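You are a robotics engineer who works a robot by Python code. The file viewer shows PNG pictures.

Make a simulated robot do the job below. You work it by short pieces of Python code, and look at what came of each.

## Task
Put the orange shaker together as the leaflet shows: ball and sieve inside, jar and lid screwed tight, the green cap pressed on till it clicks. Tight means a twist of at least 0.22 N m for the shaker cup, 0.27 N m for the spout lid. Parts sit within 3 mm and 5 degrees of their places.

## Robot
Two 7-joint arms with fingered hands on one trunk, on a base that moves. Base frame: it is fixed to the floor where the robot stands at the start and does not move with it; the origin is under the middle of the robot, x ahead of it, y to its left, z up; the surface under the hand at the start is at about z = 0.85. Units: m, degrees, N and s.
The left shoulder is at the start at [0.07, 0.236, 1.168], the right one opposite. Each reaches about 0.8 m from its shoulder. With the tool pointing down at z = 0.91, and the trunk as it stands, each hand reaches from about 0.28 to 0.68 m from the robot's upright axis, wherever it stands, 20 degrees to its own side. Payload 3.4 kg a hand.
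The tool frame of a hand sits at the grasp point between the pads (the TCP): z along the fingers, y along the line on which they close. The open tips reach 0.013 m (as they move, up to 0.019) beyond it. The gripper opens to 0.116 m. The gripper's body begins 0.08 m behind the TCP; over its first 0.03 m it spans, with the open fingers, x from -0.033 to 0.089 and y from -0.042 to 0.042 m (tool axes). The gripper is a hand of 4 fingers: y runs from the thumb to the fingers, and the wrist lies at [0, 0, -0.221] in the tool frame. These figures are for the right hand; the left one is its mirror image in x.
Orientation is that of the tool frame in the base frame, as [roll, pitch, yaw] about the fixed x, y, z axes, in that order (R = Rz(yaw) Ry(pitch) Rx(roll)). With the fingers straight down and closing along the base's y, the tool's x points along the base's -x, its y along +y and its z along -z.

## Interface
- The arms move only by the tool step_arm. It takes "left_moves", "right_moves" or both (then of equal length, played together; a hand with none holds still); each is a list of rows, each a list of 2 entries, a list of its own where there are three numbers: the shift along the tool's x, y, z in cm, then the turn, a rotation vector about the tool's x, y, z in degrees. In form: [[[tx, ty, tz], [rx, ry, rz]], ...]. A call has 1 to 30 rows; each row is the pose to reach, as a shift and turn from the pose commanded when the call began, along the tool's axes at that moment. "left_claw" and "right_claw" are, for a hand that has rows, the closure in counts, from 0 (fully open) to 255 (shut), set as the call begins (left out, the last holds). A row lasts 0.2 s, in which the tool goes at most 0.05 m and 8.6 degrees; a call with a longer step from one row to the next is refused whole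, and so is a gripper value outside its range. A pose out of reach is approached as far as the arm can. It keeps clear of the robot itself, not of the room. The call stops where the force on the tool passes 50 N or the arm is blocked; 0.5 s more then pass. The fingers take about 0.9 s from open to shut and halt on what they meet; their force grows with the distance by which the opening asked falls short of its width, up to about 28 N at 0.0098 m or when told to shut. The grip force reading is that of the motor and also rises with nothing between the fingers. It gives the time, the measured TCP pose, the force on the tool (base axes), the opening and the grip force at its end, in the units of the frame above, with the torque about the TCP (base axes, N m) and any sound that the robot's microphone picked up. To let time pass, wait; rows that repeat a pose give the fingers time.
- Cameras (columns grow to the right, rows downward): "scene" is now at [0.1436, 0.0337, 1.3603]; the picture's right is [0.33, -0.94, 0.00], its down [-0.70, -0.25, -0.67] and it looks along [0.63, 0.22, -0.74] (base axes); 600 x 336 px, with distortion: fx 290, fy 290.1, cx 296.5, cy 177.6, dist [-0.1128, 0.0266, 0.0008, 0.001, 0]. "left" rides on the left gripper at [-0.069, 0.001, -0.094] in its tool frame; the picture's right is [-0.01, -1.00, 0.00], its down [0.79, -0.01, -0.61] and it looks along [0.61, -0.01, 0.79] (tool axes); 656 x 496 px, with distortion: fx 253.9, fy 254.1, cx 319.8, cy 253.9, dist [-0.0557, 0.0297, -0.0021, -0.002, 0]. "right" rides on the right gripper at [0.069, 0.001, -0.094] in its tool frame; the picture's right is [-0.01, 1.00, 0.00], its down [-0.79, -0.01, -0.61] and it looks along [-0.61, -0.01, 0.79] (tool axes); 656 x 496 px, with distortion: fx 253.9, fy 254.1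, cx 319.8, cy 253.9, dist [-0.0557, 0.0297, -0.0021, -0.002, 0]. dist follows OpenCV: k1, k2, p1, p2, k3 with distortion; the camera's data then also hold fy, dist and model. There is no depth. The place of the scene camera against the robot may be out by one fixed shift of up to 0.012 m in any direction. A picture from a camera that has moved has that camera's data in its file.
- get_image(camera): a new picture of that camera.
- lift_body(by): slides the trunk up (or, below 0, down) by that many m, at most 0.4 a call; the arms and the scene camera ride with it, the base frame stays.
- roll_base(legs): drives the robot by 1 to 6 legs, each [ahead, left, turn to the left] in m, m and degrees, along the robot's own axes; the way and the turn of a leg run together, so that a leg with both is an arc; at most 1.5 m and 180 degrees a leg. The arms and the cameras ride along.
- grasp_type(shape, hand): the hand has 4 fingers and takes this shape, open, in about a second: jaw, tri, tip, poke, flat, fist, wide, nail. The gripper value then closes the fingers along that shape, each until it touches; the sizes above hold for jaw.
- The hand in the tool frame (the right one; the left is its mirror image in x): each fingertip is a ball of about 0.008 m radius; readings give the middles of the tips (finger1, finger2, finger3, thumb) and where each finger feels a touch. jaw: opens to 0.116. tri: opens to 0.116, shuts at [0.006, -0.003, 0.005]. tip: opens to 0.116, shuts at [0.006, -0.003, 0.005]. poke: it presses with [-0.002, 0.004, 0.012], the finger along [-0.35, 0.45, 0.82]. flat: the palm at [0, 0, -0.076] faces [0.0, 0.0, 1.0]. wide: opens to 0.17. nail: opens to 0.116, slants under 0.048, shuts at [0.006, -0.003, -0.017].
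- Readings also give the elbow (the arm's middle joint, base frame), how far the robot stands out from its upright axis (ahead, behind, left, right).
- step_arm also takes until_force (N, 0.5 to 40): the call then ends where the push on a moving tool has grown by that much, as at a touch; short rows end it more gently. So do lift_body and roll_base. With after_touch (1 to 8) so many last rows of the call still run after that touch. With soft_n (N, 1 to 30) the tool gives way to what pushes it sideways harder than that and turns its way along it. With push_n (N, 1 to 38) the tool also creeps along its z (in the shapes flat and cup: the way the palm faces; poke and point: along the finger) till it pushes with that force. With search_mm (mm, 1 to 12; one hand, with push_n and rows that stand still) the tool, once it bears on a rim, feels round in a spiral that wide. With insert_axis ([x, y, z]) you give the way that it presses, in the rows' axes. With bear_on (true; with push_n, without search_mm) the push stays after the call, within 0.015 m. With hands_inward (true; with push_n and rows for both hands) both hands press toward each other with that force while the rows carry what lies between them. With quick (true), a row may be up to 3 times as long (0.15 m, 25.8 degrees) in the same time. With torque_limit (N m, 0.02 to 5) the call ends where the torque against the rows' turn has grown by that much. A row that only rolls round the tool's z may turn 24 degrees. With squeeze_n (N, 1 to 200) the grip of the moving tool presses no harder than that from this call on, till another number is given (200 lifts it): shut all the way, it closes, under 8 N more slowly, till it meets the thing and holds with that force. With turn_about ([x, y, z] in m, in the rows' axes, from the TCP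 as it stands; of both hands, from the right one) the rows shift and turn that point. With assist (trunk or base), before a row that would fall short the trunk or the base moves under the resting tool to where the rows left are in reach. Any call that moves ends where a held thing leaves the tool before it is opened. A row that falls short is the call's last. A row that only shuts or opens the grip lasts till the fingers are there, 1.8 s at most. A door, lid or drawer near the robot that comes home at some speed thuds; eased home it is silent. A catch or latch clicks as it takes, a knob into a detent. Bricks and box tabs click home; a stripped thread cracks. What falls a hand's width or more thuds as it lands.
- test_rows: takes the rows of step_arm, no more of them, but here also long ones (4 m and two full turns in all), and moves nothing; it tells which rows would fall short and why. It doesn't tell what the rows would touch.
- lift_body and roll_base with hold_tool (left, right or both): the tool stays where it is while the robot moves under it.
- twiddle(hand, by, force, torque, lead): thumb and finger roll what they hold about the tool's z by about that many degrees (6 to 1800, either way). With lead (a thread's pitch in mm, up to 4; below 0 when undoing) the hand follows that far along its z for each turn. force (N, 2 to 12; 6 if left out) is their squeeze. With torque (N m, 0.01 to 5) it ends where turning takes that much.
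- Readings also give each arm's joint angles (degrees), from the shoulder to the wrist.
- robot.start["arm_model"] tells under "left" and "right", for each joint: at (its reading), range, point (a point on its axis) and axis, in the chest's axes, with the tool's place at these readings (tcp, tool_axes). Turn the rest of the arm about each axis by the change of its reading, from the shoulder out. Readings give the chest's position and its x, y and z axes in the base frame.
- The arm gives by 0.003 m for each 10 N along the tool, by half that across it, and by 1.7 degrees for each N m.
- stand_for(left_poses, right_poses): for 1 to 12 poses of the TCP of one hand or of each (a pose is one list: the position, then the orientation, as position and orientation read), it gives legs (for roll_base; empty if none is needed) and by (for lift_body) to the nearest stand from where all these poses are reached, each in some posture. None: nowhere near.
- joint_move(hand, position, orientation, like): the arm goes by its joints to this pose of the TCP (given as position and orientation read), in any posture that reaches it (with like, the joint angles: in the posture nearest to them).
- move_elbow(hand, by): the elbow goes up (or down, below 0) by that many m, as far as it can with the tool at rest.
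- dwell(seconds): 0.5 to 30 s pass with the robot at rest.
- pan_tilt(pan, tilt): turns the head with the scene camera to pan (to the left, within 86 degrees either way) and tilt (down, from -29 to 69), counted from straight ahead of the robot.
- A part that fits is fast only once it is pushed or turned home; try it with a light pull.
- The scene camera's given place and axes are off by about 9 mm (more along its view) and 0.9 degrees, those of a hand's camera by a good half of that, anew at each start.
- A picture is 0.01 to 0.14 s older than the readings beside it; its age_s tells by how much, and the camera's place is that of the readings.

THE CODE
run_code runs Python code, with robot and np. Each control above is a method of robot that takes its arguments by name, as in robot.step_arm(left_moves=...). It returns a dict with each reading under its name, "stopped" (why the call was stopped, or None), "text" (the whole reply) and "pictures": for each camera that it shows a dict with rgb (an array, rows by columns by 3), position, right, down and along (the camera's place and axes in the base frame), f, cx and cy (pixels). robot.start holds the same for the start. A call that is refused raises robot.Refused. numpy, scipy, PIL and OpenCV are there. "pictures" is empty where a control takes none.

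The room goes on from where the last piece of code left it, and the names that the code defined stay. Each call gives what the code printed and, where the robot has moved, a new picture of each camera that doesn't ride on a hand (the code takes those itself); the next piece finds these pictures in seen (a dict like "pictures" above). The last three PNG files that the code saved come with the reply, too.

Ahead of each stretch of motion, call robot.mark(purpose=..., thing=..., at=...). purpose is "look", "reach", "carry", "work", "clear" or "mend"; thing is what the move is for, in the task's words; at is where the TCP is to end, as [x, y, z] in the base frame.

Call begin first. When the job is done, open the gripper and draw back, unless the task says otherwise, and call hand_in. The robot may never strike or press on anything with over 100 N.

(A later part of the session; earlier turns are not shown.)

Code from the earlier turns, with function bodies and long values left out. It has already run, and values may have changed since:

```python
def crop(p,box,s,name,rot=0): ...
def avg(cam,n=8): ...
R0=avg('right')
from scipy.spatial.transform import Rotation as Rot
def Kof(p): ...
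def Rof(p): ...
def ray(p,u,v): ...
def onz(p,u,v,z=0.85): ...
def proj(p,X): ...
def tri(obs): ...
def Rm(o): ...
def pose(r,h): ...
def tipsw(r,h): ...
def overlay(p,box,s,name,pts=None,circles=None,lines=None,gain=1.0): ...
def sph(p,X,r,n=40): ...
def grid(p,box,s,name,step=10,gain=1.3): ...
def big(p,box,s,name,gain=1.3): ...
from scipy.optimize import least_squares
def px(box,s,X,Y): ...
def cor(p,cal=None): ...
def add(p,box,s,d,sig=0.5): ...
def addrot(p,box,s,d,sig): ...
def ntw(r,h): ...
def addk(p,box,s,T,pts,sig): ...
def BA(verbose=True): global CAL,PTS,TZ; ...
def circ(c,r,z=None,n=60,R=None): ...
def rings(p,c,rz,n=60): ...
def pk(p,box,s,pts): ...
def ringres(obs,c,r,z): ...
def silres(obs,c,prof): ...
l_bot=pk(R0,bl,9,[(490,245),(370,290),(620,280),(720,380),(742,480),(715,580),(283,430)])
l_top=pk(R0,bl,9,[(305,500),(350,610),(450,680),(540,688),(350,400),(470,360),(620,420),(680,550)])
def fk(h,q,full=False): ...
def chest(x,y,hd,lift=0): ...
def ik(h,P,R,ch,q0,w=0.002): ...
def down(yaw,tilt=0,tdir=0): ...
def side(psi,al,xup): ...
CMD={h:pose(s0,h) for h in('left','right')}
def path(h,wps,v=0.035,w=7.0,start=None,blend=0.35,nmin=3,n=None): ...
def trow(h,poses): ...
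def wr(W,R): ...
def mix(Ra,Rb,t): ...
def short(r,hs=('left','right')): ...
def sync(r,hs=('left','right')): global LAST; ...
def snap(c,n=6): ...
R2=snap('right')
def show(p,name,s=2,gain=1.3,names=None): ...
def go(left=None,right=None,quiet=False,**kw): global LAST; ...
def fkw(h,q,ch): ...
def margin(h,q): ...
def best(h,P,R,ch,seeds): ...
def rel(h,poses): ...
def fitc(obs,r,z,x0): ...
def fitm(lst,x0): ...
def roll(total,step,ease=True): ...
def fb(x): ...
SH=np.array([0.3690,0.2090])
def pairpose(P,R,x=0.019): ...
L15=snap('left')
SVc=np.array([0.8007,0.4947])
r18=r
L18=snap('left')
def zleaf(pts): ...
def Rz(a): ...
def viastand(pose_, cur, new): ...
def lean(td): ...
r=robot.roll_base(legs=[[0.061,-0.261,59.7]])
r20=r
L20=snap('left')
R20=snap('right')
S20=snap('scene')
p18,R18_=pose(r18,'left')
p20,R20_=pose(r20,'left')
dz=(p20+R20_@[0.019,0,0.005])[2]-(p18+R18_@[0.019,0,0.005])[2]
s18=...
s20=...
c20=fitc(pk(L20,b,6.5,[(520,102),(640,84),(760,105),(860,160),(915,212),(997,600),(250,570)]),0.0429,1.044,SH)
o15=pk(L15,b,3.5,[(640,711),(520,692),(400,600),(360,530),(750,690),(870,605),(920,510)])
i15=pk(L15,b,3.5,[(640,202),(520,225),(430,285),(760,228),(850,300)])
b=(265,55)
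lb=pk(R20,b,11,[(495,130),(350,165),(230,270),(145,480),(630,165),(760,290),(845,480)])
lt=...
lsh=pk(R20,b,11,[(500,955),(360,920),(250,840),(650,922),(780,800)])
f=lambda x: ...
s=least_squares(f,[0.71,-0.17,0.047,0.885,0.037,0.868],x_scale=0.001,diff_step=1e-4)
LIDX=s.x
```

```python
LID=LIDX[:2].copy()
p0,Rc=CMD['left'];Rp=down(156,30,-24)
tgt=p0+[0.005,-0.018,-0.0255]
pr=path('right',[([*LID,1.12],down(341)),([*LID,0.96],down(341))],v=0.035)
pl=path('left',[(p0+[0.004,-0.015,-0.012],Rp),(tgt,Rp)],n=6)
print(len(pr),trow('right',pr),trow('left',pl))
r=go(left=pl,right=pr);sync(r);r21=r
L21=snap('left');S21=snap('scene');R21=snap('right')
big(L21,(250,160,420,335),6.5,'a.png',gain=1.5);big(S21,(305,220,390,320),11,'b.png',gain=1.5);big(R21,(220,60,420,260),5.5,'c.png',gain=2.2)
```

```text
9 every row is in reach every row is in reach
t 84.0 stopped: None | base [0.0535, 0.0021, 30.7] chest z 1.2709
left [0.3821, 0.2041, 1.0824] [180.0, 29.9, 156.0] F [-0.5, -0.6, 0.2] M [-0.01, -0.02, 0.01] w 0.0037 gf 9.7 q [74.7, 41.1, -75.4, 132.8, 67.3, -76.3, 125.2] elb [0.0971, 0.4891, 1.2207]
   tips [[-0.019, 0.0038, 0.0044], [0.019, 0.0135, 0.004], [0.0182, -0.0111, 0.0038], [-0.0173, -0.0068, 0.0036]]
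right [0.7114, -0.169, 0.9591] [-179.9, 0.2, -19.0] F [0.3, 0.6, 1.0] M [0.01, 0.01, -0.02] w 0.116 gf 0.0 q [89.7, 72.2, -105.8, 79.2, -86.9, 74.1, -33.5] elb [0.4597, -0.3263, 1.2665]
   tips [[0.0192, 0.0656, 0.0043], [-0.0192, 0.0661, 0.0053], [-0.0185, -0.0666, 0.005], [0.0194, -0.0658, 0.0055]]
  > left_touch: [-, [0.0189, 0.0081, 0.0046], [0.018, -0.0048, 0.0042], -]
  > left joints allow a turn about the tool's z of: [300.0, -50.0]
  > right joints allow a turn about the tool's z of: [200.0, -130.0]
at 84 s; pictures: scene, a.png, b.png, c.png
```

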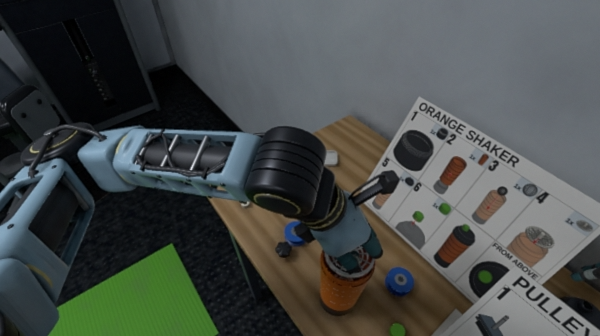

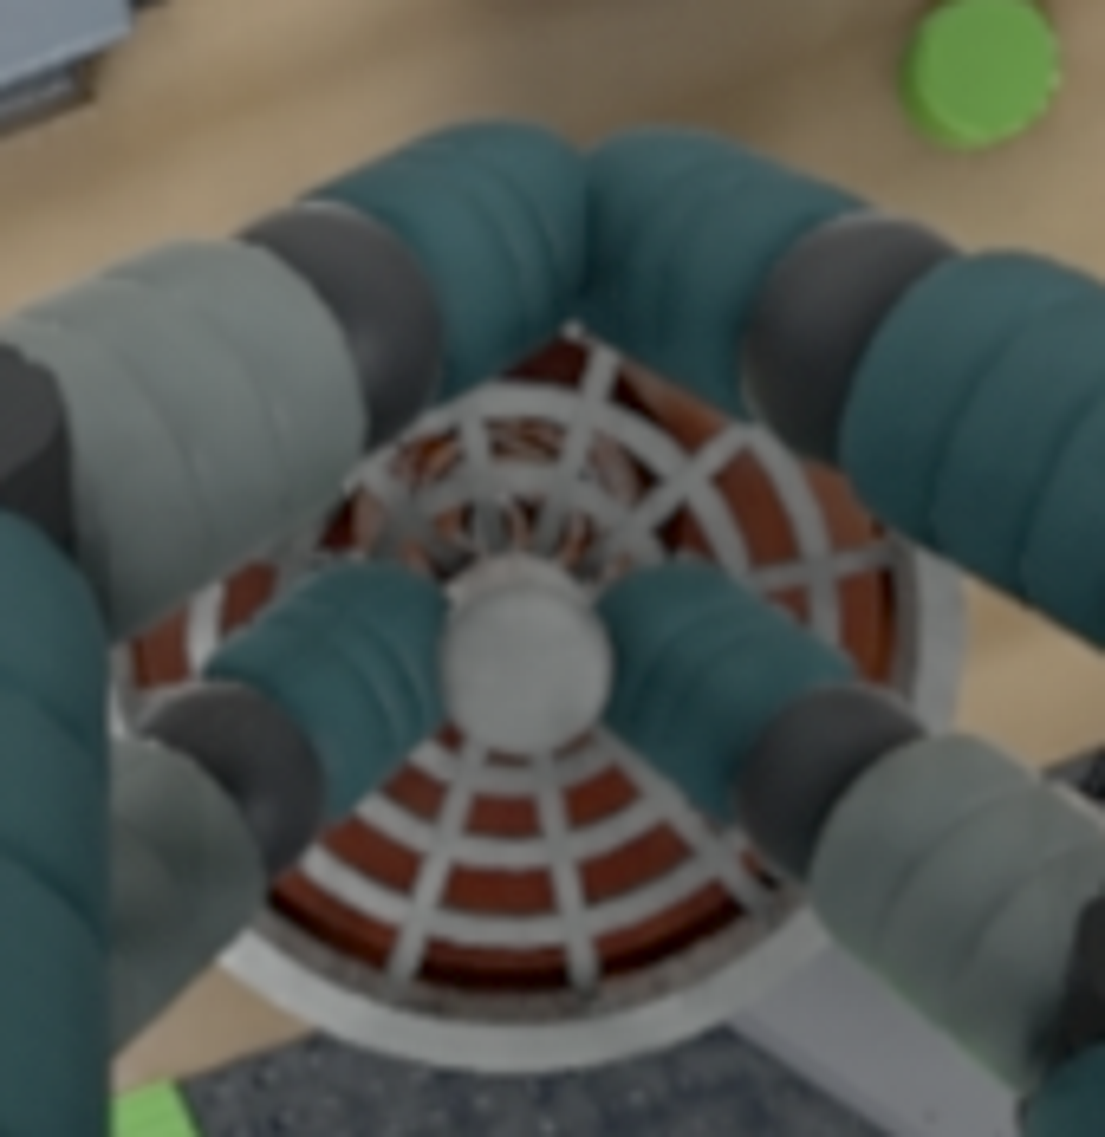

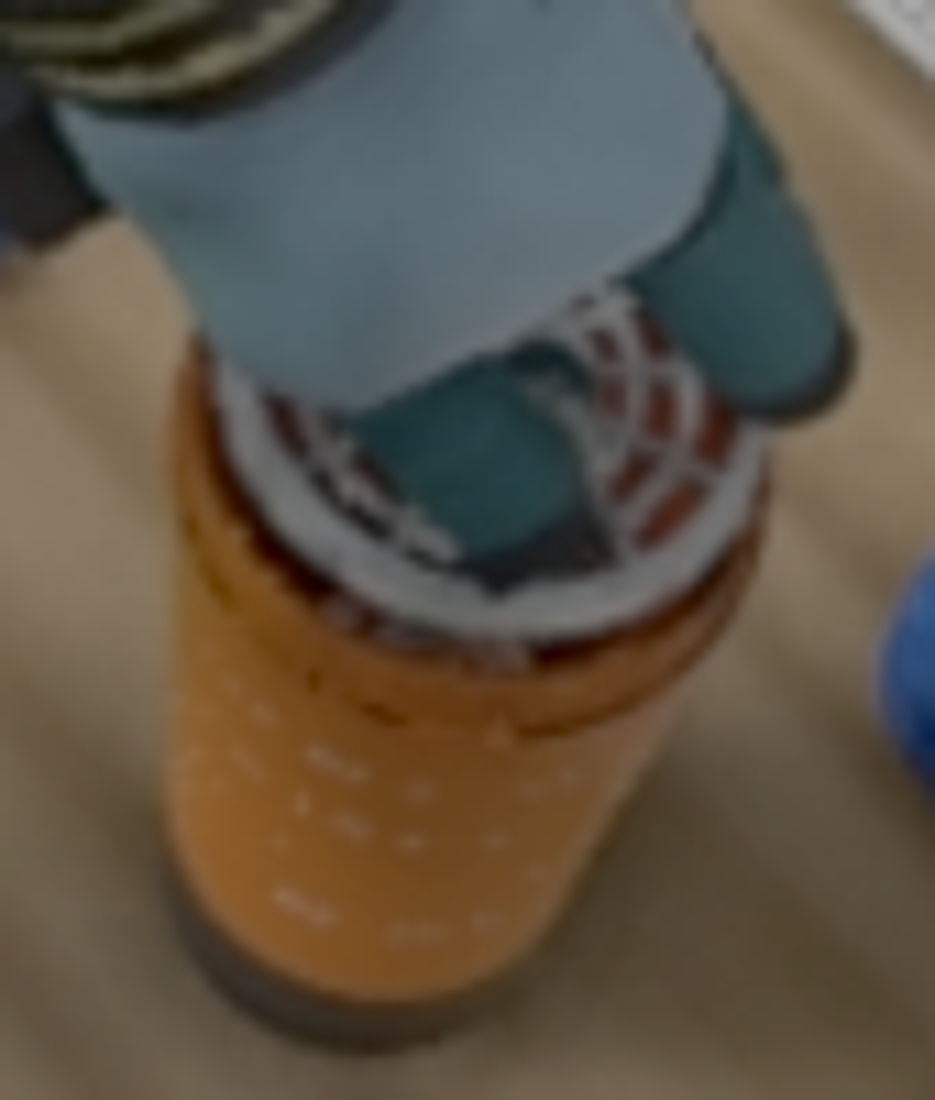

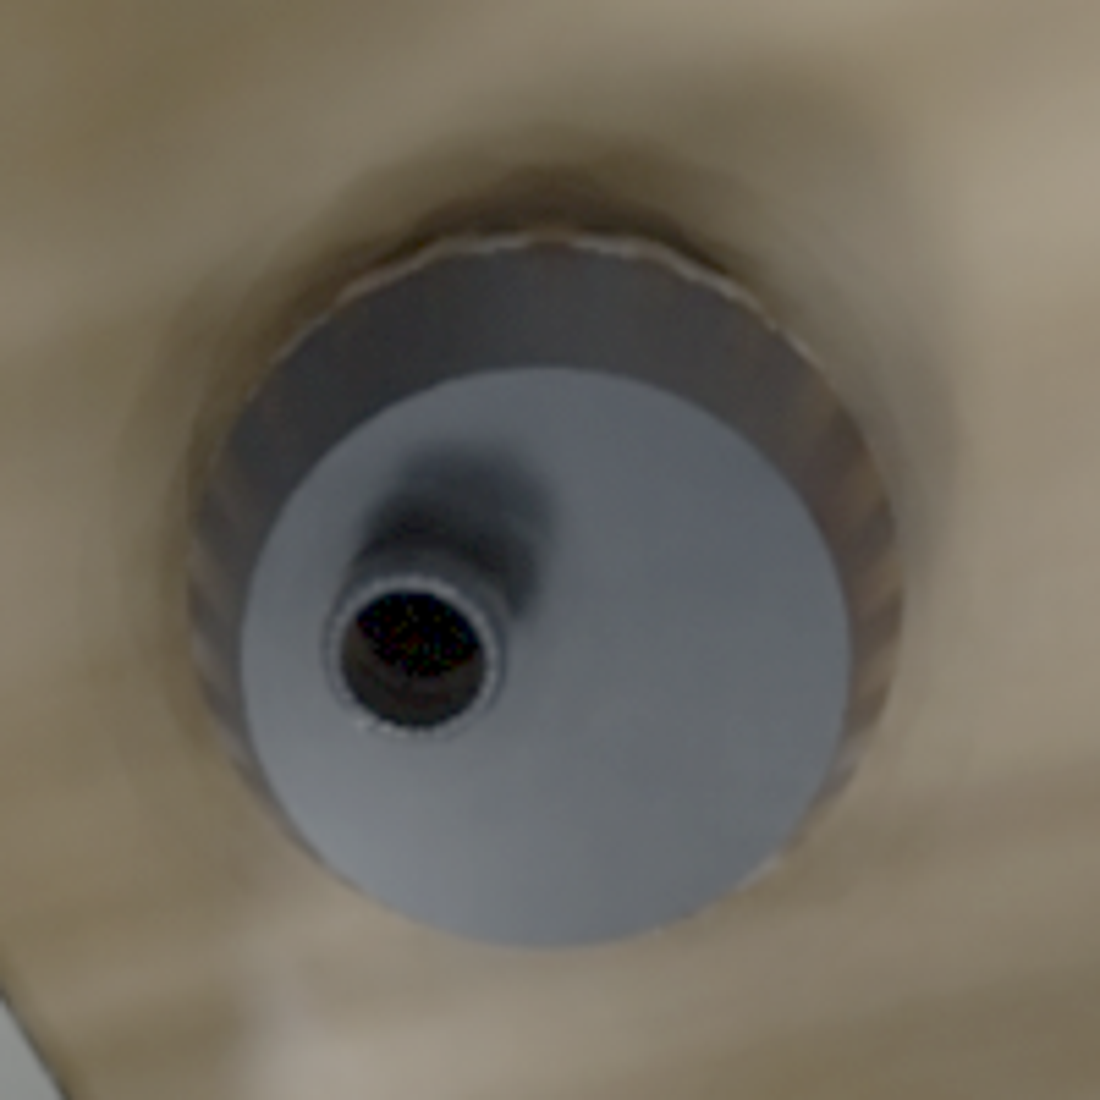

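```python
p21,R21_=pose(r21,'left');c21=p21+R21_@R18_.T@(np.array([*s18[0],0.8575])-p18);print('sieve centre',c21)
b=(250,160)
print('L sieve',fitc(pk(L21,b,6.5,[(220,962),(350,1040),(510,1073),(670,1047),(825,945),(970,620),(955,720)]),0.0402,c21[2],c21[:2]))
le=pk(L21,b,6.5,[(495,966),(360,938),(290,893),(650,942),(720,908),(882,610),(876,670),(133,660)])
s=least_squares(lambda x:ringres(le,x[:2],x[2],1.030),[*SH,0.039],x_scale=0.001,diff_step=1e-4);print('L ledge',s.x,np.round(s.fun,1))
b=(305,220)
print('S sieve',fitc(pk(S21,b,11,[(225,450),(290,555),(400,625),(520,645),(640,615),(730,535)]),0.040,c21[2]-0.007,c21[:2]))
print('S cup',fitc(pk(S21,b,11,[(205,440),(250,540),(330,615),(450,662),(580,665),(690,612),(750,510)]),0.0407,1.0445,SH))
b=(220,60)
lt2=pk(R21,b,5.5,[(545,365),(400,403),(285,505),(240,660),(290,825),(400,918),(545,948),(700,912),(810,815),(851,660),(810,510),(700,408)])
ls2=pk(R21,b,5.5,[(545,243),(420,262),(330,312),(240,415),(190,580),(215,730),(690,270),(800,360),(880,490),(902,600),(870,750)])
spo=pk(R21,b,5.5,[(412,590),(340,660),(412,731),(485,660)])
f=lambda x:np.r_[0.5*ringres(lb+l_bot,x[:2],x[2],TZ+0.001),ringres(lt+l_top+lt2,x[:2],x[4],x[3]),ringres(lsh+ls2,x[:2],x[6],x[5])]
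s=least_squares(f,[0.71,-0.17,0.047,0.885,0.037,0.868,0.047],x_scale=0.001,diff_step=1e-4);print('lid',s.x,np.round(s.fun,1));LIDX=s.x
f=lambda x:np.r_[ringres(lt2,x[:2],x[2],LIDX[3])]
s=least_squares(f,[0.71,-0.17,0.037],x_scale=0.001,diff_step=1e-4);print('lid top, near view',s.x,np.round(s.fun,1));LID=s.x[:2].copy()
print('spout',tri([(cor(R20),*px((265,55),11,367,532)),(cor(R0),*px((200,160),9,545,627)),(cor(R21),*px(b,5.5,412,660))]))
```

```text
sieve centre [0.3697 0.2109 1.0576]
L sieve (array([0.3696, 0.2096]), array([ 0.1, -0.1,  0.2,  0.3, -0.6,  0.5, -0.2]))
L ledge [0.3697 0.2095 0.04  ] [-0.3 -0.1 -0.9  0.3  0.8 -0.4 -0.1  0.6]
S sieve (array([0.3681, 0.2157]), array([-0.1,  0.1,  0. , -0.1, -0.1,  0.1]))
S cup (array([0.3679, 0.2151]), array([ 0.4,  0.1, -0.1, -0.5,  0.1,  0.5, -0. ]))
lid [ 0.7122 -0.1681  0.0487  0.8815  0.0385  0.8637  0.0484] [ 0.4  0.2 -0.   0.1  0.3 -0.3  0.   0.3 -0.  -0.1 -0.5 -1.  -0.7  1.  -0.3 -0.6 -0.8 -0.   0.7  0.2  0.3  0.7  0.3  0.2  0.3 -0.1  0.8  0.2  0.1 -0.7  0.8
  0.2 -0.6 -1.6  0.3 -0.2  0.1 -0.   0.5  0.1 -1.  -0.4  0.5 -0.3  0.2 -0.2 -0.2 -0.3 -0.1  0.  -0.3  0.1  0.7  0.4 -0.1  0.   0.6  0.7 -1.4 -1.  -0.1  0.7]
lid top, near view [ 0.7123 -0.1681  0.0385] [ 0.2 -0.3  0.  -0.1  0.6  0.2 -0.8 -0.2  0.6 -0.2  0.2 -0.2]
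spout (array([ 0.7261, -0.1578,  0.8949]), array([0.0005, 0.0015, 0.0012]))
at 84 s; pictures: none, as the robot has not moved
```

```python
p0,Rc=CMD['left']
ds=[0.002,0.0045,0.007,0.0095,0.012,0.0145,0.017,0.0185,0.020,0.0215,0.023,0.0245,0.026]
r=go(left=[(p0+[0,-0.0002,-d],Rc) for d in ds],until_force=2.0);sync(r,['left']);r22=r
p22,R22_=pose(r22,'left');c22=p22+R22_@R18_.T@(np.array([*s18[0],0.8505])-p18);print('sieve bottom',c22)
L22=snap('left');S22=snap('scene')
big(L22,(250,160,420,335),6.5,'a.png',gain=1.5);big(S22,(305,220,390,320),11,'b.png',gain=1.5)
```

```text
t 86.6 stopped: stopped in row 11 (left hand): the force on the tool changed by as much as was asked; the commanded pose now lies on the row's line, as far along as the tool got | base [0.0535, 0.0021, 30.7] chest z 1.2708
left [0.3823, 0.2038, 1.0637] [180.0, 29.8, 156.0] F [0.2, -0.4, 0.0] M [-0.01, 0.02, 0.01] w 0.0038 gf 10.3 q [72.6, 41.2, -77.2, 132.6, 64.0, -74.9, 125.1] elb [0.0937, 0.4879, 1.2088]
   tips [[-0.019, 0.0038, 0.0044], [0.019, 0.0135, 0.004], [0.0182, -0.0111, 0.0038], [-0.0173, -0.0068, 0.0036]]
  > left_touch: [-, [0.0191, 0.0085, 0.0038], [0.0174, -0.0045, 0.0034], -]
  > left joints allow a turn about the tool's z of: [310.0, -50.0]
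  > stopped in row 11 (left hand): the force on the tool changed by as much as was asked; the commanded pose now lies on the row's line, as far along as the tool got
sieve bottom [0.3698 0.2106 1.0319]
at 88 s; pictures: scene, a.png, b.png
```

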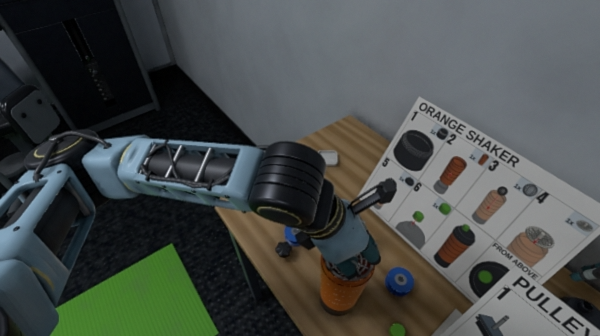

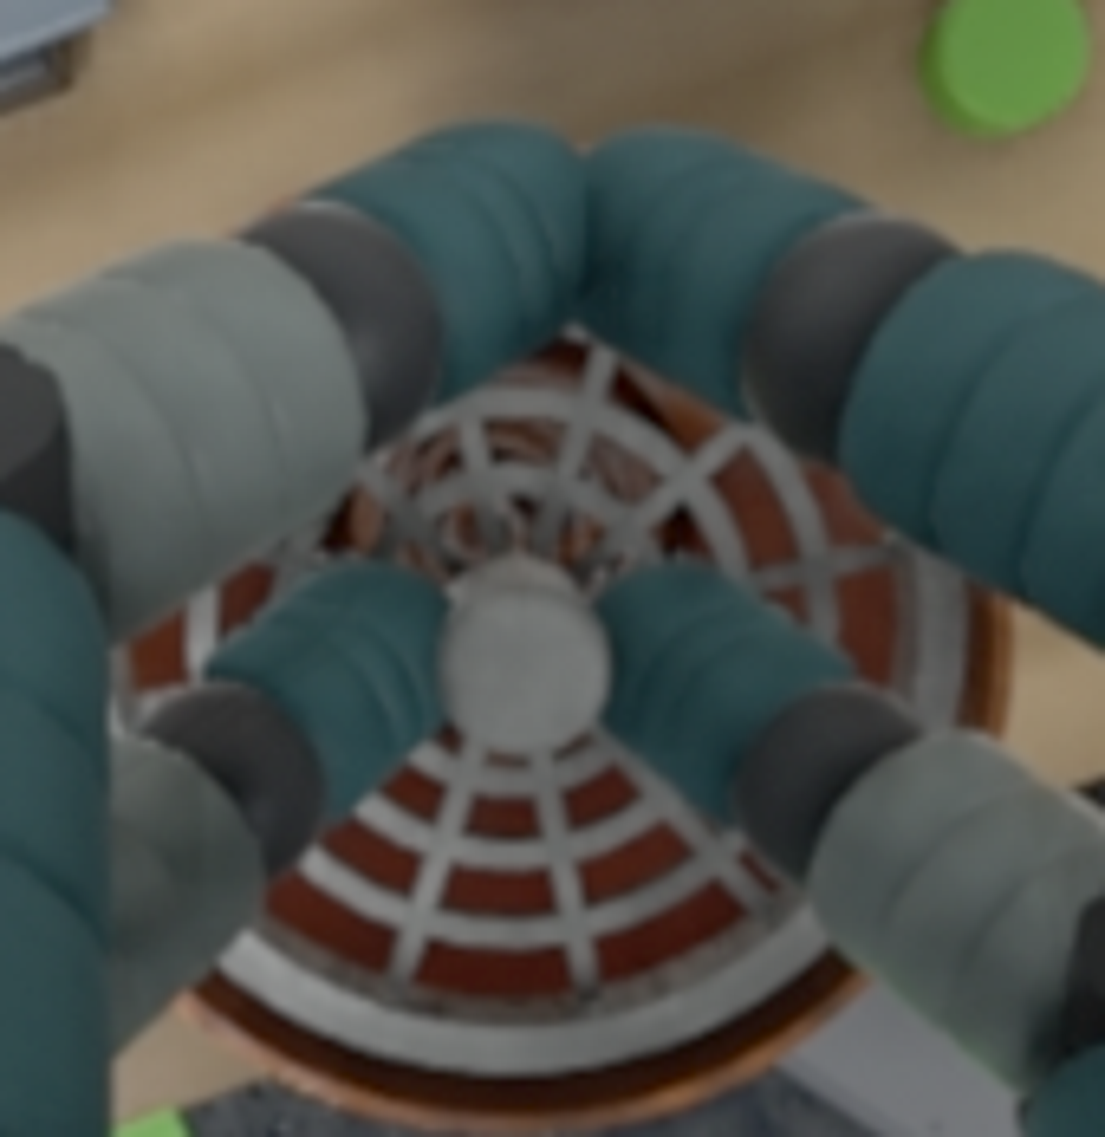

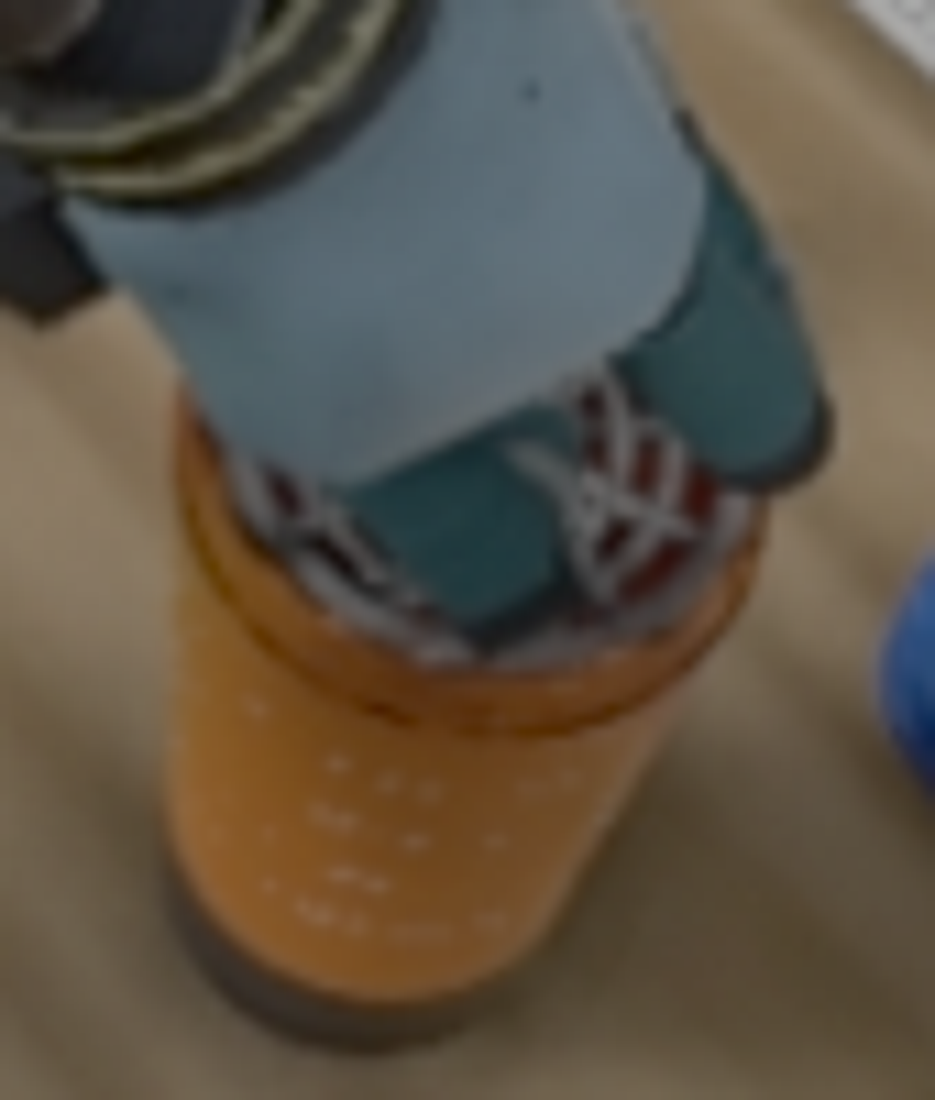

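```python
sync(r22)
p0,Rc=CMD['left']
pl=[(p0,Rc)]*2+path('left',[(p0+[-0.005,0.003,0.035],Rc),(p0+[-0.03,0.05,0.06],Rc)],v=0.025)
pr=path('right',[([*LID,0.866],down(341))],n=len(pl))
print(len(pl),trow('left',pl),trow('right',pr))
robot.mark(purpose='reach',thing='spout lid',at=[*map(float,LID),0.865])
r=go(left=pl,right=pr,left_claw=190,right_claw=26);sync(r);r23=r
L23=snap('left');S23=snap('scene');R23=snap('right')
big(L23,(150,60,560,400),3,'a.png',gain=1.5);big(S23,(305,220,390,320),11,'b.png',gain=1.5);big(R23,(130,80,530,400),3,'c.png',gain=2.2)
```

```text
8 every row is in reach every row is in reach
t 91.5 stopped: None | base [0.0535, 0.0021, 30.7] chest z 1.2709
left [0.3524, 0.2554, 1.125] [-179.9, 29.9, 156.0] F [0.6, -0.6, -0.5] M [0.0, 0.02, 0.01] w 0.0291 gf 0.0 q [76.1, 53.9, -66.0, 137.1, 80.2, -77.7, 116.7] elb [0.0428, 0.5077, 1.2363]
   tips [[-0.0195, 0.0218, 0.0054], [0.019, 0.0227, 0.0051], [0.0186, -0.0225, 0.0053], [-0.0178, -0.0222, 0.0043]]
right [0.7122, -0.1682, 0.8659] [-179.9, 0.2, -19.0] F [-0.8, 0.0, -0.1] M [-0.01, -0.05, -0.01] w 0.1046 gf 0.1 q [77.5, 64.8, -107.3, 69.2, -84.5, 61.3, -36.2] elb [0.472, -0.2986, 1.2327]
   tips [[0.0196, 0.0605, 0.0047], [-0.0192, 0.0596, 0.0054], [-0.019, -0.0605, 0.0051], [0.0193, -0.0603, 0.0057]]
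  > left joints allow a turn about the tool's z of: [290.0, -70.0]
  > right joints allow a turn about the tool's z of: [210.0, -130.0]
at 91 s; pictures: scene, a.png, b.png, c.png
```

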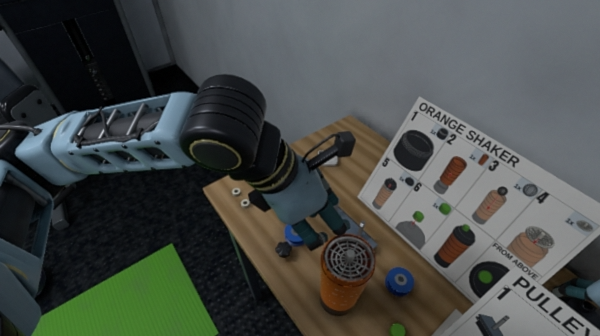

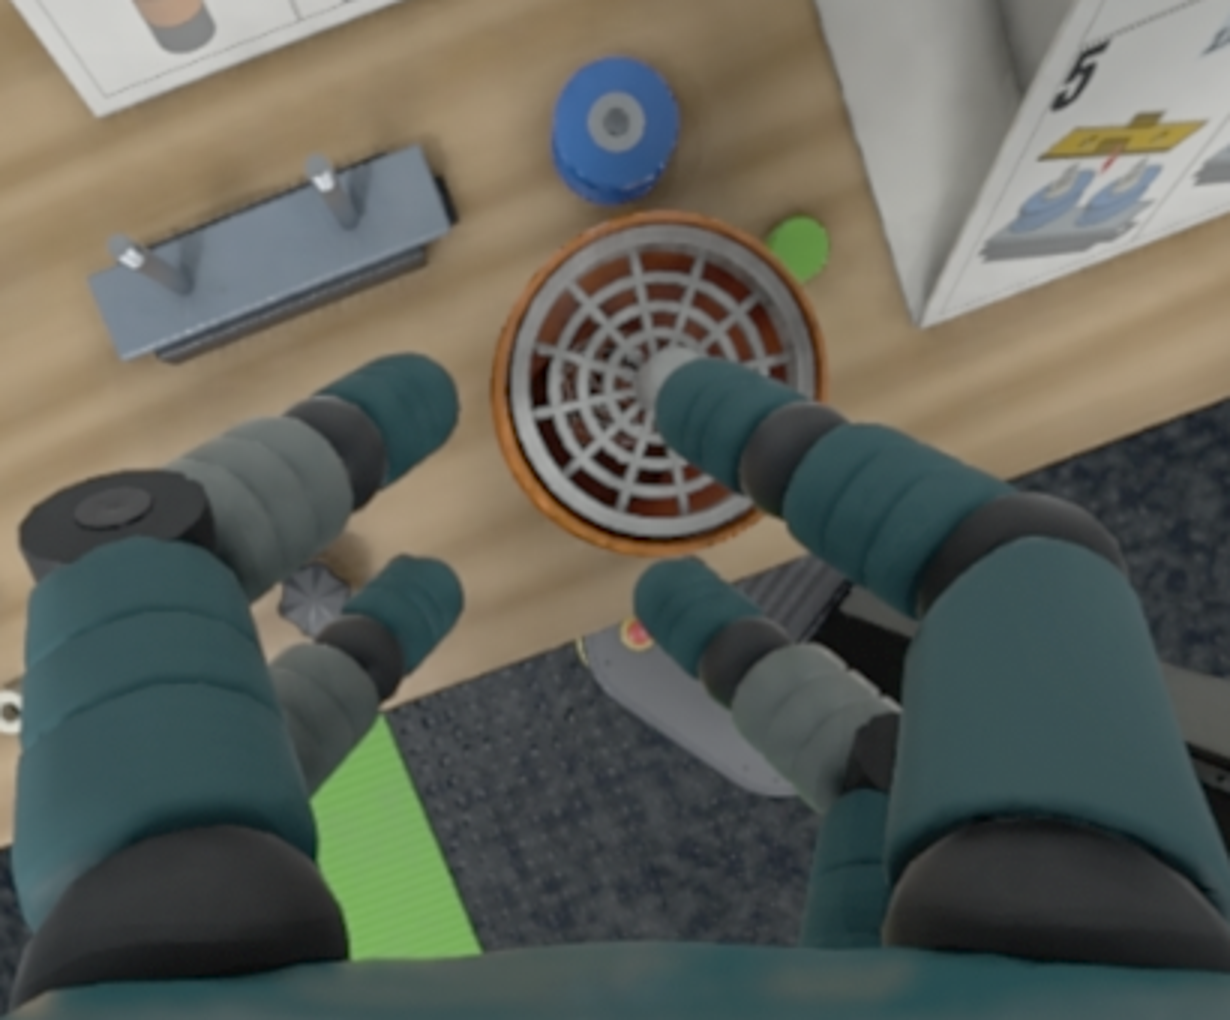

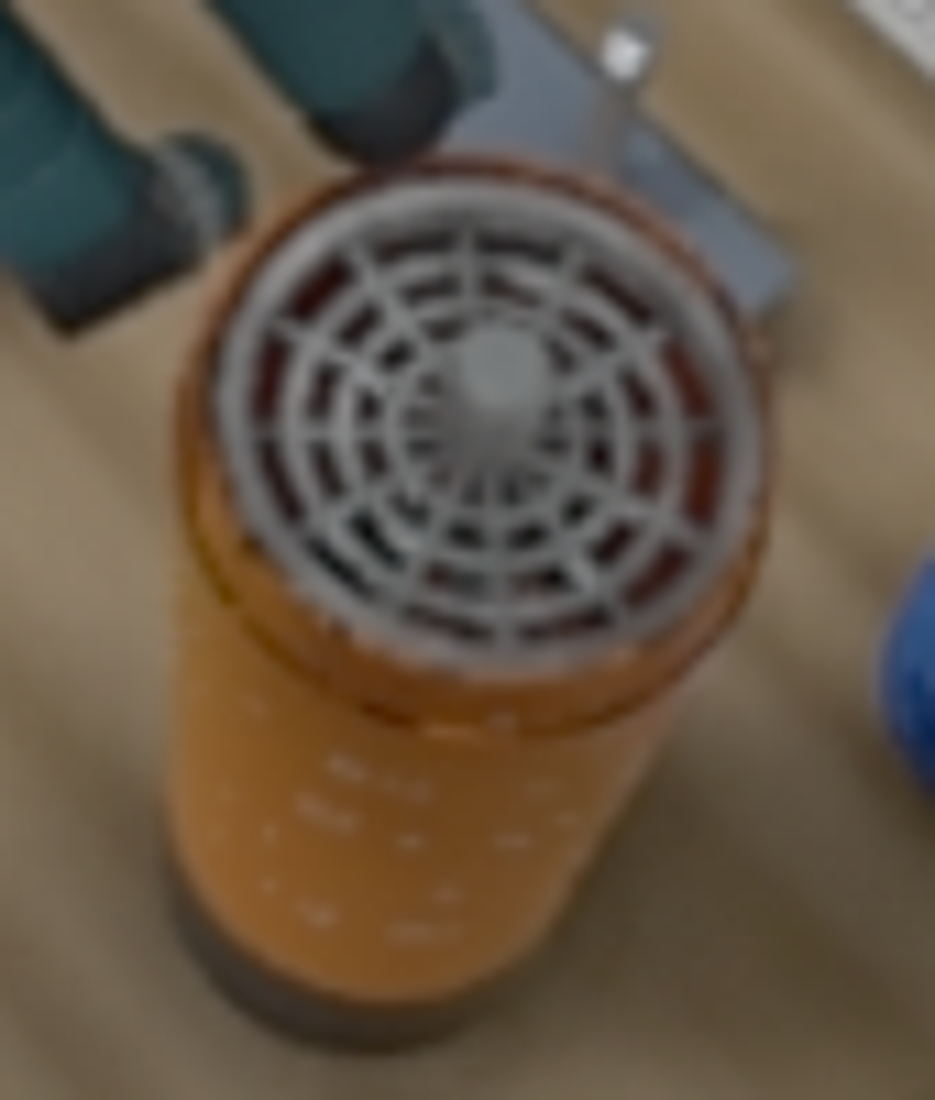

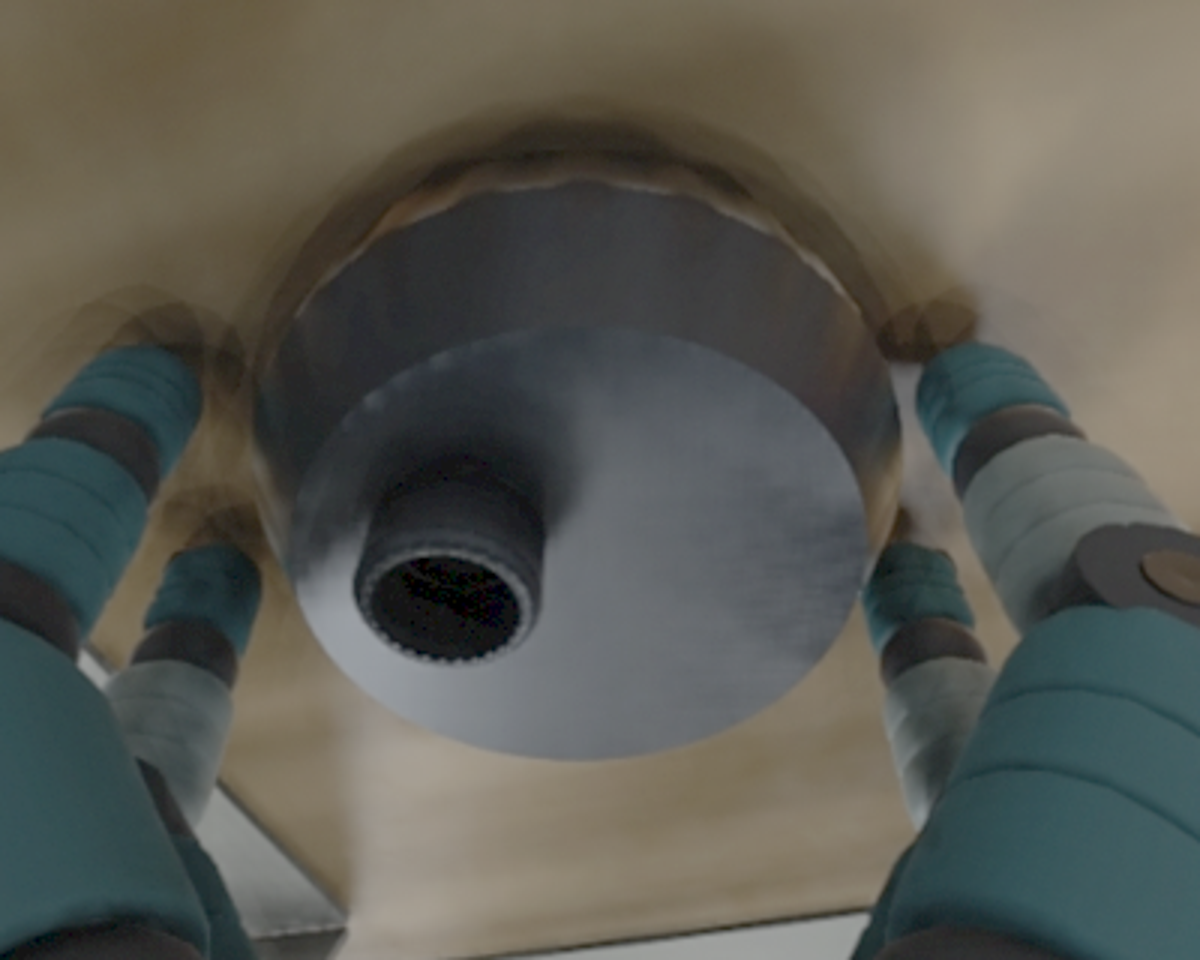

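```python
b=(130,80)
lt3=pk(R23,b,3,[(580,326),(440,355),(335,430),(293,550),(340,672),(450,738),(580,761),(720,732),(825,650),(868,530),(820,418),(710,348)])
ls3=pk(R23,b,3,[(580,180),(470,197),(380,238),(300,315),(253,430),(690,198),(790,245),(870,335),(902,440)])
lb3=pk(R23,b,3,[(580,150),(480,163),(680,163)])
spo3=pk(R23,b,3,[(442,556),(372,600),(450,660),(522,610),(395,568),(495,572)])
f=lambda x:np.r_[ringres(lb3,x[:2],x[2],TZ),0.5*ringres(lb+l_bot,x[:2],x[2],TZ+0.001),ringres(lt+l_top+lt2+lt3,x[:2],x[4],x[3]),ringres(lsh+ls2+ls3,x[:2],x[2],x[5])]
s=least_squares(f,[0.71,-0.17,0.047,0.885,0.037,0.868],x_scale=0.001,diff_step=1e-4);print('lid',s.x,np.round(s.fun,1));LIDX=s.x
s=least_squares(lambda x:np.r_[ringres(lt3,x[:2],0.0385,x[2])],[0.71,-0.17,0.882],x_scale=0.001,diff_step=1e-4);print('top',s.x,np.round(s.fun,1));ltop=s.x
s=least_squares(lambda x:np.r_[ringres(spo3+spo,x[:2],x[3],x[2])],[0.726,-0.158,0.895,0.008],x_scale=0.001,diff_step=1e-4);print('spout',s.x,np.round(s.fun,1),'offset',np.linalg.norm(s.x[:2]-ltop[:2]));SPO=s.x
b=(150,60)
print('sieve',least_squares(lambda x:ringres(pk(L23,b,3,[(660,224),(560,268),(510,385),(560,500),(665,537),(770,262),(815,360)]),x[:2],0.0402,x[2]),[*SH,1.039],x_scale=0.001,diff_step=1e-4).x)
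print('cup rim',least_squares(lambda x:ringres(pk(L23,b,3,[(660,208),(550,255),(491,385),(545,512),(665,556),(770,243),(830,370)]),x[:2],0.0429,x[2]),[*SH,1.045],x_scale=0.001,diff_step=1e-4).x)
```

```text
lid [ 0.7126 -0.1682  0.0486  0.8817  0.0384  0.8643] [ 1.4  1.9  2.1  0.2  0.1 -0.1  0.1  0.1 -0.4 -0.   0.4  0.1  0.  -0.4 -1.  -0.7  1.  -0.5 -0.8 -0.9  0.   0.9  0.4  0.6  1.   0.5  0.2  0.2 -0.3  0.8  0.
 -0.2 -0.9  1.   0.5 -0.3 -1.5 -0.2 -0.6 -0.1 -0.   0.8  0.5 -0.6 -0.   0.7 -0.3 -0.  -0.6  0.1 -0.3 -0.1 -0.7  1.3 -0.2  0.  -0.1 -1.2  0.2  0.9  0.3 -0.2
 -0.3 -0.2  0.  -0.4 -1.  -0.4 -0.6 -1.  -0.6  0.1 -0.4 -2.3 -1.8 -0.7  0.2  0.4  0.  -0.  -0.5  0.7 -0.3  0.1 -0.6  0.1]
top [ 0.7125 -0.1682  0.8815] [-0.1 -0.4 -0.1 -0.6  1.4 -0.1  0.1 -0.1 -1.2  0.2  0.8  0.1]
spout [ 0.7265 -0.1568  0.8945  0.0085] [-0.1  0.5 -0.3  0.4 -0.2 -0.1 -0.1 -0.3 -0.1 -0.2] offset 0.01807695988683378
sieve [0.3693 0.2092 1.0431]
cup rim [0.3687 0.2116 1.0507]
at 91 s; pictures: none, as the robot has not moved
```

```python
p0,Rc=CMD['right']
r=go(right=[(p0+[0.0002,0,-0.001],Rc)],right_claw=255,squeeze_n=200);sync(r);r24=r
R24=snap('right');big(R24,(130,80,530,400),3,'c.png',gain=2.2)
SH=np.array([0.3695,0.2098])
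ch=(np.array(r['chest position']),np.array(r['chest axes']).T);qR=np.array(r['right_joint angles']);qL=np.array(r['left_joint angles'])
for yaw in(90,130,170,200):
    q,e,pts=ik('right',[*SH,1.05],down(yaw),ch,np.array([110,35,-100,110,-80,85,-100.]),w=0.01);print(yaw,np.round(q),round(e,2),pts[3])
for psi in(-70,-55,-40,-25):
  for q0 in([20,30,-60,100,60,-20,-50],[50,50,-80,110,90,-20,-50],[20,30,-60,100,10,-40,-50]):
    q,e,pts=ik('left',[*SH,0.945],side(psi,15,1),ch,np.array(q0,float),w=0.01);print(psi,np.round(q),round(e,2),pts[3],pts[5])
```

```text
t 92.2 stopped: None | base [0.0535, 0.0021, 30.7] chest z 1.2709
right [0.7124, -0.1686, 0.8644] [-179.9, 0.1, -19.0] F [0.1, -0.4, -0.7] M [0.03, 0.03, 0.01] w 0.0885 gf 0.1 q [77.3, 64.8, -107.3, 69.1, -84.5, 61.1, -36.3] elb [0.4709, -0.2985, 1.2315]
   tips [[0.0192, 0.0521, 0.005], [-0.0183, 0.0525, 0.0052], [-0.0183, -0.053, 0.0061], [0.0186, -0.0507, 0.0049]]
  > right_touch: [[0.0163, 0.0459, 0.0027], -, -, [0.0156, -0.0447, 0.0025]]
  > right joints allow a turn about the tool's z of: [210.0, -130.0]
90 [ 103.   15. -102.  104.  -79.   78.  -62.] 0.0 [ 0.4858 -0.0662  1.3275]
130 [ 102.   15. -101.  104.  -81.   80. -101.] 0.0 [ 0.4877 -0.0669  1.3198]
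170 [ 100.   15. -100.  104.  -82.   81. -141.] 0.0 [ 0.4889 -0.0673  1.3141]
200 [  90.   16.  -90.  105.  -90.   90. -170.] 1.45 [ 0.4931 -0.0687  1.2722]
-70 [  67.   46. -110.   93.   -7.   45.  -34.] 0.01 [0.0633 0.489  1.1826] [0.2964 0.4108 1.0023]
-70 [  82.   40. -131.   93.   17.   46.  -50.] 0.01 [0.0999 0.4871 1.2226] [0.2964 0.4108 1.0023]
-70 [   5.   17.  -16.   95.   90.  -85. -170.] 11.09 [0.0017 0.3266 1.0112] [0.2958 0.4068 1.0144]
-55 [  62.   54. -107.  105.    3.   27.  -44.] 0.01 [0.0228 0.495  1.1774] [0.2468 0.385  1.0023]
-55 [  75.   50. -124.  105.   26.   29.  -61.] 0.01 [0.0514 0.4992 1.2066] [0.2468 0.385  1.0023]
-55 [ 49.  55. -92. 105. -15.  28. -29.] 0.01 [0.0022 0.4864 1.1533] [0.2468 0.385  1.0023]
-40 [ 42.  59. -91. 115.  22.  11. -66.] 0.01 [-0.0245  0.4836  1.1486] [0.2057 0.3473 1.0023]
-40 [  51.   58. -101.  115.   43.   13.  -84.] 0.0 [-0.0098  0.491   1.1631] [0.2057 0.3473 1.0023]
-40 [ 34.  59. -82. 115.  -1.  10. -47.] 0.0 [-0.0359  0.476   1.1364] [0.2057 0.3472 1.0023]
-25 [ -1.  50. -50. 122.  22.  -5. -83.] 0.0 [-0.0958  0.4148  1.0804] [0.1757 0.3002 1.0023]
-25 [ -3.  50. -48. 122.  31.  -5. -93.] 0.01 [-0.0979  0.4112  1.0782] [0.1757 0.3002 1.0023]
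-25 [  1.  52. -53. 122.  -1.  -5. -58.] 0.0 [-0.091   0.4222  1.0854] [0.1757 0.3002 1.0023]
at 92 s; pictures: scene, c.png
```

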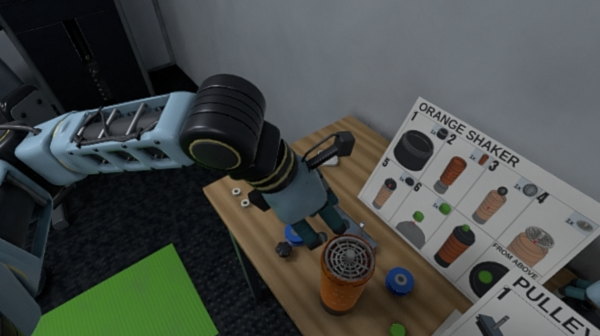

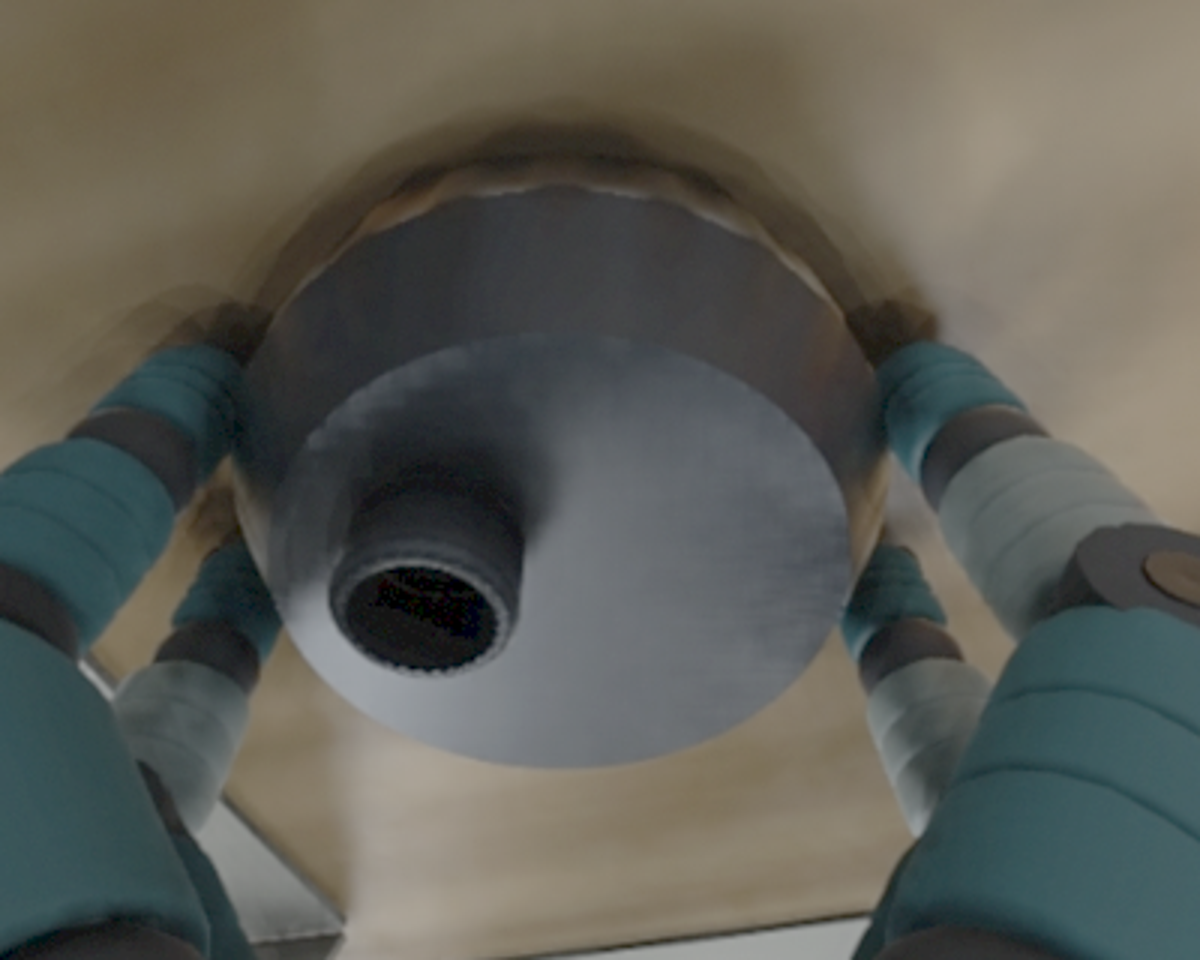

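```python
r=robot.dwell(seconds=0.5);short(r,['right']);sync(r);r24=r
def leanroll(td,tilt,ro): return down(td+180,tilt,td)@Rz(ro)
def left_to_hold(psi,n,zh=0.945):
    Rh=leanroll(psi,75,180);ph=np.array([*SH,zh])-Rh[:,2]*0.004
    pre=ph-Rh[:,2]*0.085+[0,0,0.005]
    Ra=leanroll(-24+(psi+24)*0.4,46,65);Rb=leanroll(-24+(psi+24)*0.8,64,135)
    wl=[wr([0.215,0.385,1.21],Ra),wr([0.165,0.42,1.10],Rb),(pre,Rh),(ph,Rh)]
    return wl,path('left',wl,n=n,v=0.03,w=8,blend=0.4)
print(np.abs(leanroll(-40,75,180)-side(-40,15,1)).max())
def steps(h,ps):
    ps=[CMD[h]]+list(ps);return max(np.linalg.norm(np.array(b[0])-a[0]) for a,b in zip(ps,ps[1:])),max(np.degrees(Rot.from_matrix(a[1].T@b[1]).magnitude()) for a,b in zip(ps,ps[1:]))
for psi in(-55,-45,-35,-25):
    wl,pl=left_to_hold(psi,30);print(psi,steps('left',pl),trow('left',pl),[np.round(w[0],3) for w in wl])
p0,Rc=CMD['right']
wr_=[(p0+[0,0,0.12],down(345)),([0.69,-0.16,1.17],down(375)),([0.50,0.03,1.20],down(445)),([*(SH+[0.02,-0.03]),1.125],down(500)),([*SH,1.088],down(510))]
pr=path('right',wr_,n=30,v=0.036,w=8,blend=0.5);print(steps('right',pr),trow('right',pr));print(np.array([np.r_[p,Rot.from_matrix(R).as_euler('xyz',degrees=True)[2]] for p,R in pr]))
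```

```text
t 92.7 stopped: None | base [0.0535, 0.0021, 30.7] chest z 1.2709
right [0.7129, -0.1682, 0.8643] [-179.9, 0.1, -19.0] F [-0.2, 0.3, 0.7] M [0.0, -0.04, 0.01] w 0.0855 gf 28.2 q [77.2, 64.6, -107.3, 68.9, -84.4, 61.1, -36.3] elb [0.4739, -0.2971, 1.2358]
   tips [[0.0192, 0.0521, 0.005], [-0.0195, 0.0512, 0.0051], [-0.0191, -0.0487, 0.0051], [0.0194, -0.0499, 0.005]]
  > left_mean force: [0.05, -0.02, -0.26]
  > right_mean force: [0.01, -0.01, -0.14]
  > right_touch: [[0.0162, 0.0468, 0.0035], [-0.0159, 0.0452, 0.0033], [-0.0155, -0.0448, 0.0036], [0.016, -0.0439, 0.004]]
2.85433170862181e-16
-55 (np.float64(0.02953308065042781), np.float64(8.140000808572147)) every row is in reach [array([0.343, 0.291, 1.056]), array([0.296, 0.271, 1.003]), array([0.32 , 0.28 , 0.973]), array([0.367, 0.213, 0.946])]
-45 (np.float64(0.028892293150775548), np.float64(7.901803331241823)) every row is in reach [array([0.349, 0.3  , 1.056]), array([0.315, 0.29 , 1.003]), array([0.309, 0.271, 0.973]), array([0.367, 0.213, 0.946])]
-35 (np.float64(0.028185906414156577), np.float64(7.67209183443327)) every row is in reach [array([0.355, 0.309, 1.056]), array([0.332, 0.312, 1.003]), array([0.299, 0.259, 0.973]), array([0.366, 0.212, 0.946])]
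-25 (np.float64(0.02749627577482085), np.float64(7.451721178853182)) every row is in reach [array([0.36 , 0.319, 1.056]), array([0.345, 0.337, 1.003]), array([0.292, 0.246, 0.973]), array([0.366, 0.211, 0.946])]
(np.float64(0.032908879175353796), np.float64(7.313084261189709)) right hand would fall short: row 29, 30 (row 29: the arm would meet the other arm; short by 0.005 m and 1.0 degrees; the last pose is in reach with the trunk moved by -0.05 m; with assist the robot looks for a place from which the rows are in reach)
[[  0.7129  -0.1682   0.8725 -18.7258]
 [  0.7129  -0.1682   0.8972 -17.9031]
 [  0.7129  -0.1682   0.9301 -16.8061]
 [  0.7128  -0.1682   0.963  -15.6449]
 [  0.7112  -0.1676   0.9958 -12.8092]
 [  0.7075  -0.1662   1.0285  -7.8648]
 [  0.7034  -0.1648   1.0611  -2.5933]
 [  0.6994  -0.1634   1.0937   2.6781]
 [  0.6954  -0.1619   1.1264   7.9495]
 [  0.69    -0.1589   1.1565  13.3917]
 [  0.6766  -0.1466   1.1717  19.8727]
 [  0.657   -0.127    1.1752  27.1581]
 [  0.6371  -0.1071   1.1783  34.4712]
 [  0.6173  -0.0873   1.1815  41.7843]
 [  0.5975  -0.0675   1.1846  49.0973]
 [  0.5776  -0.0476   1.1877  56.4104]
 [  0.5578  -0.0278   1.1909  63.7235]
 [  0.5379  -0.0079   1.194   71.0366]
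 [  0.5181   0.0119   1.1971  78.3497]
 [  0.4996   0.0318   1.1968  85.6628]
 [  0.484    0.0517   1.1891  92.9759]
 [  0.4693   0.0716   1.1792 100.2889]
 [  0.4546   0.0916   1.1692 107.602 ]
 [  0.4399   0.1115   1.1592 114.9151]
 [  0.4252   0.1314   1.1492 122.2282]
 [  0.4105   0.1513   1.1393 129.5413]
 [  0.3959   0.1712   1.1285 136.8007]
 [  0.3823   0.1907   1.1112 143.6056]
 [  0.3727   0.205    1.0939 148.4075]
 [  0.3695   0.2098   1.088  150.    ]]
at 93 s; pictures: scene
```

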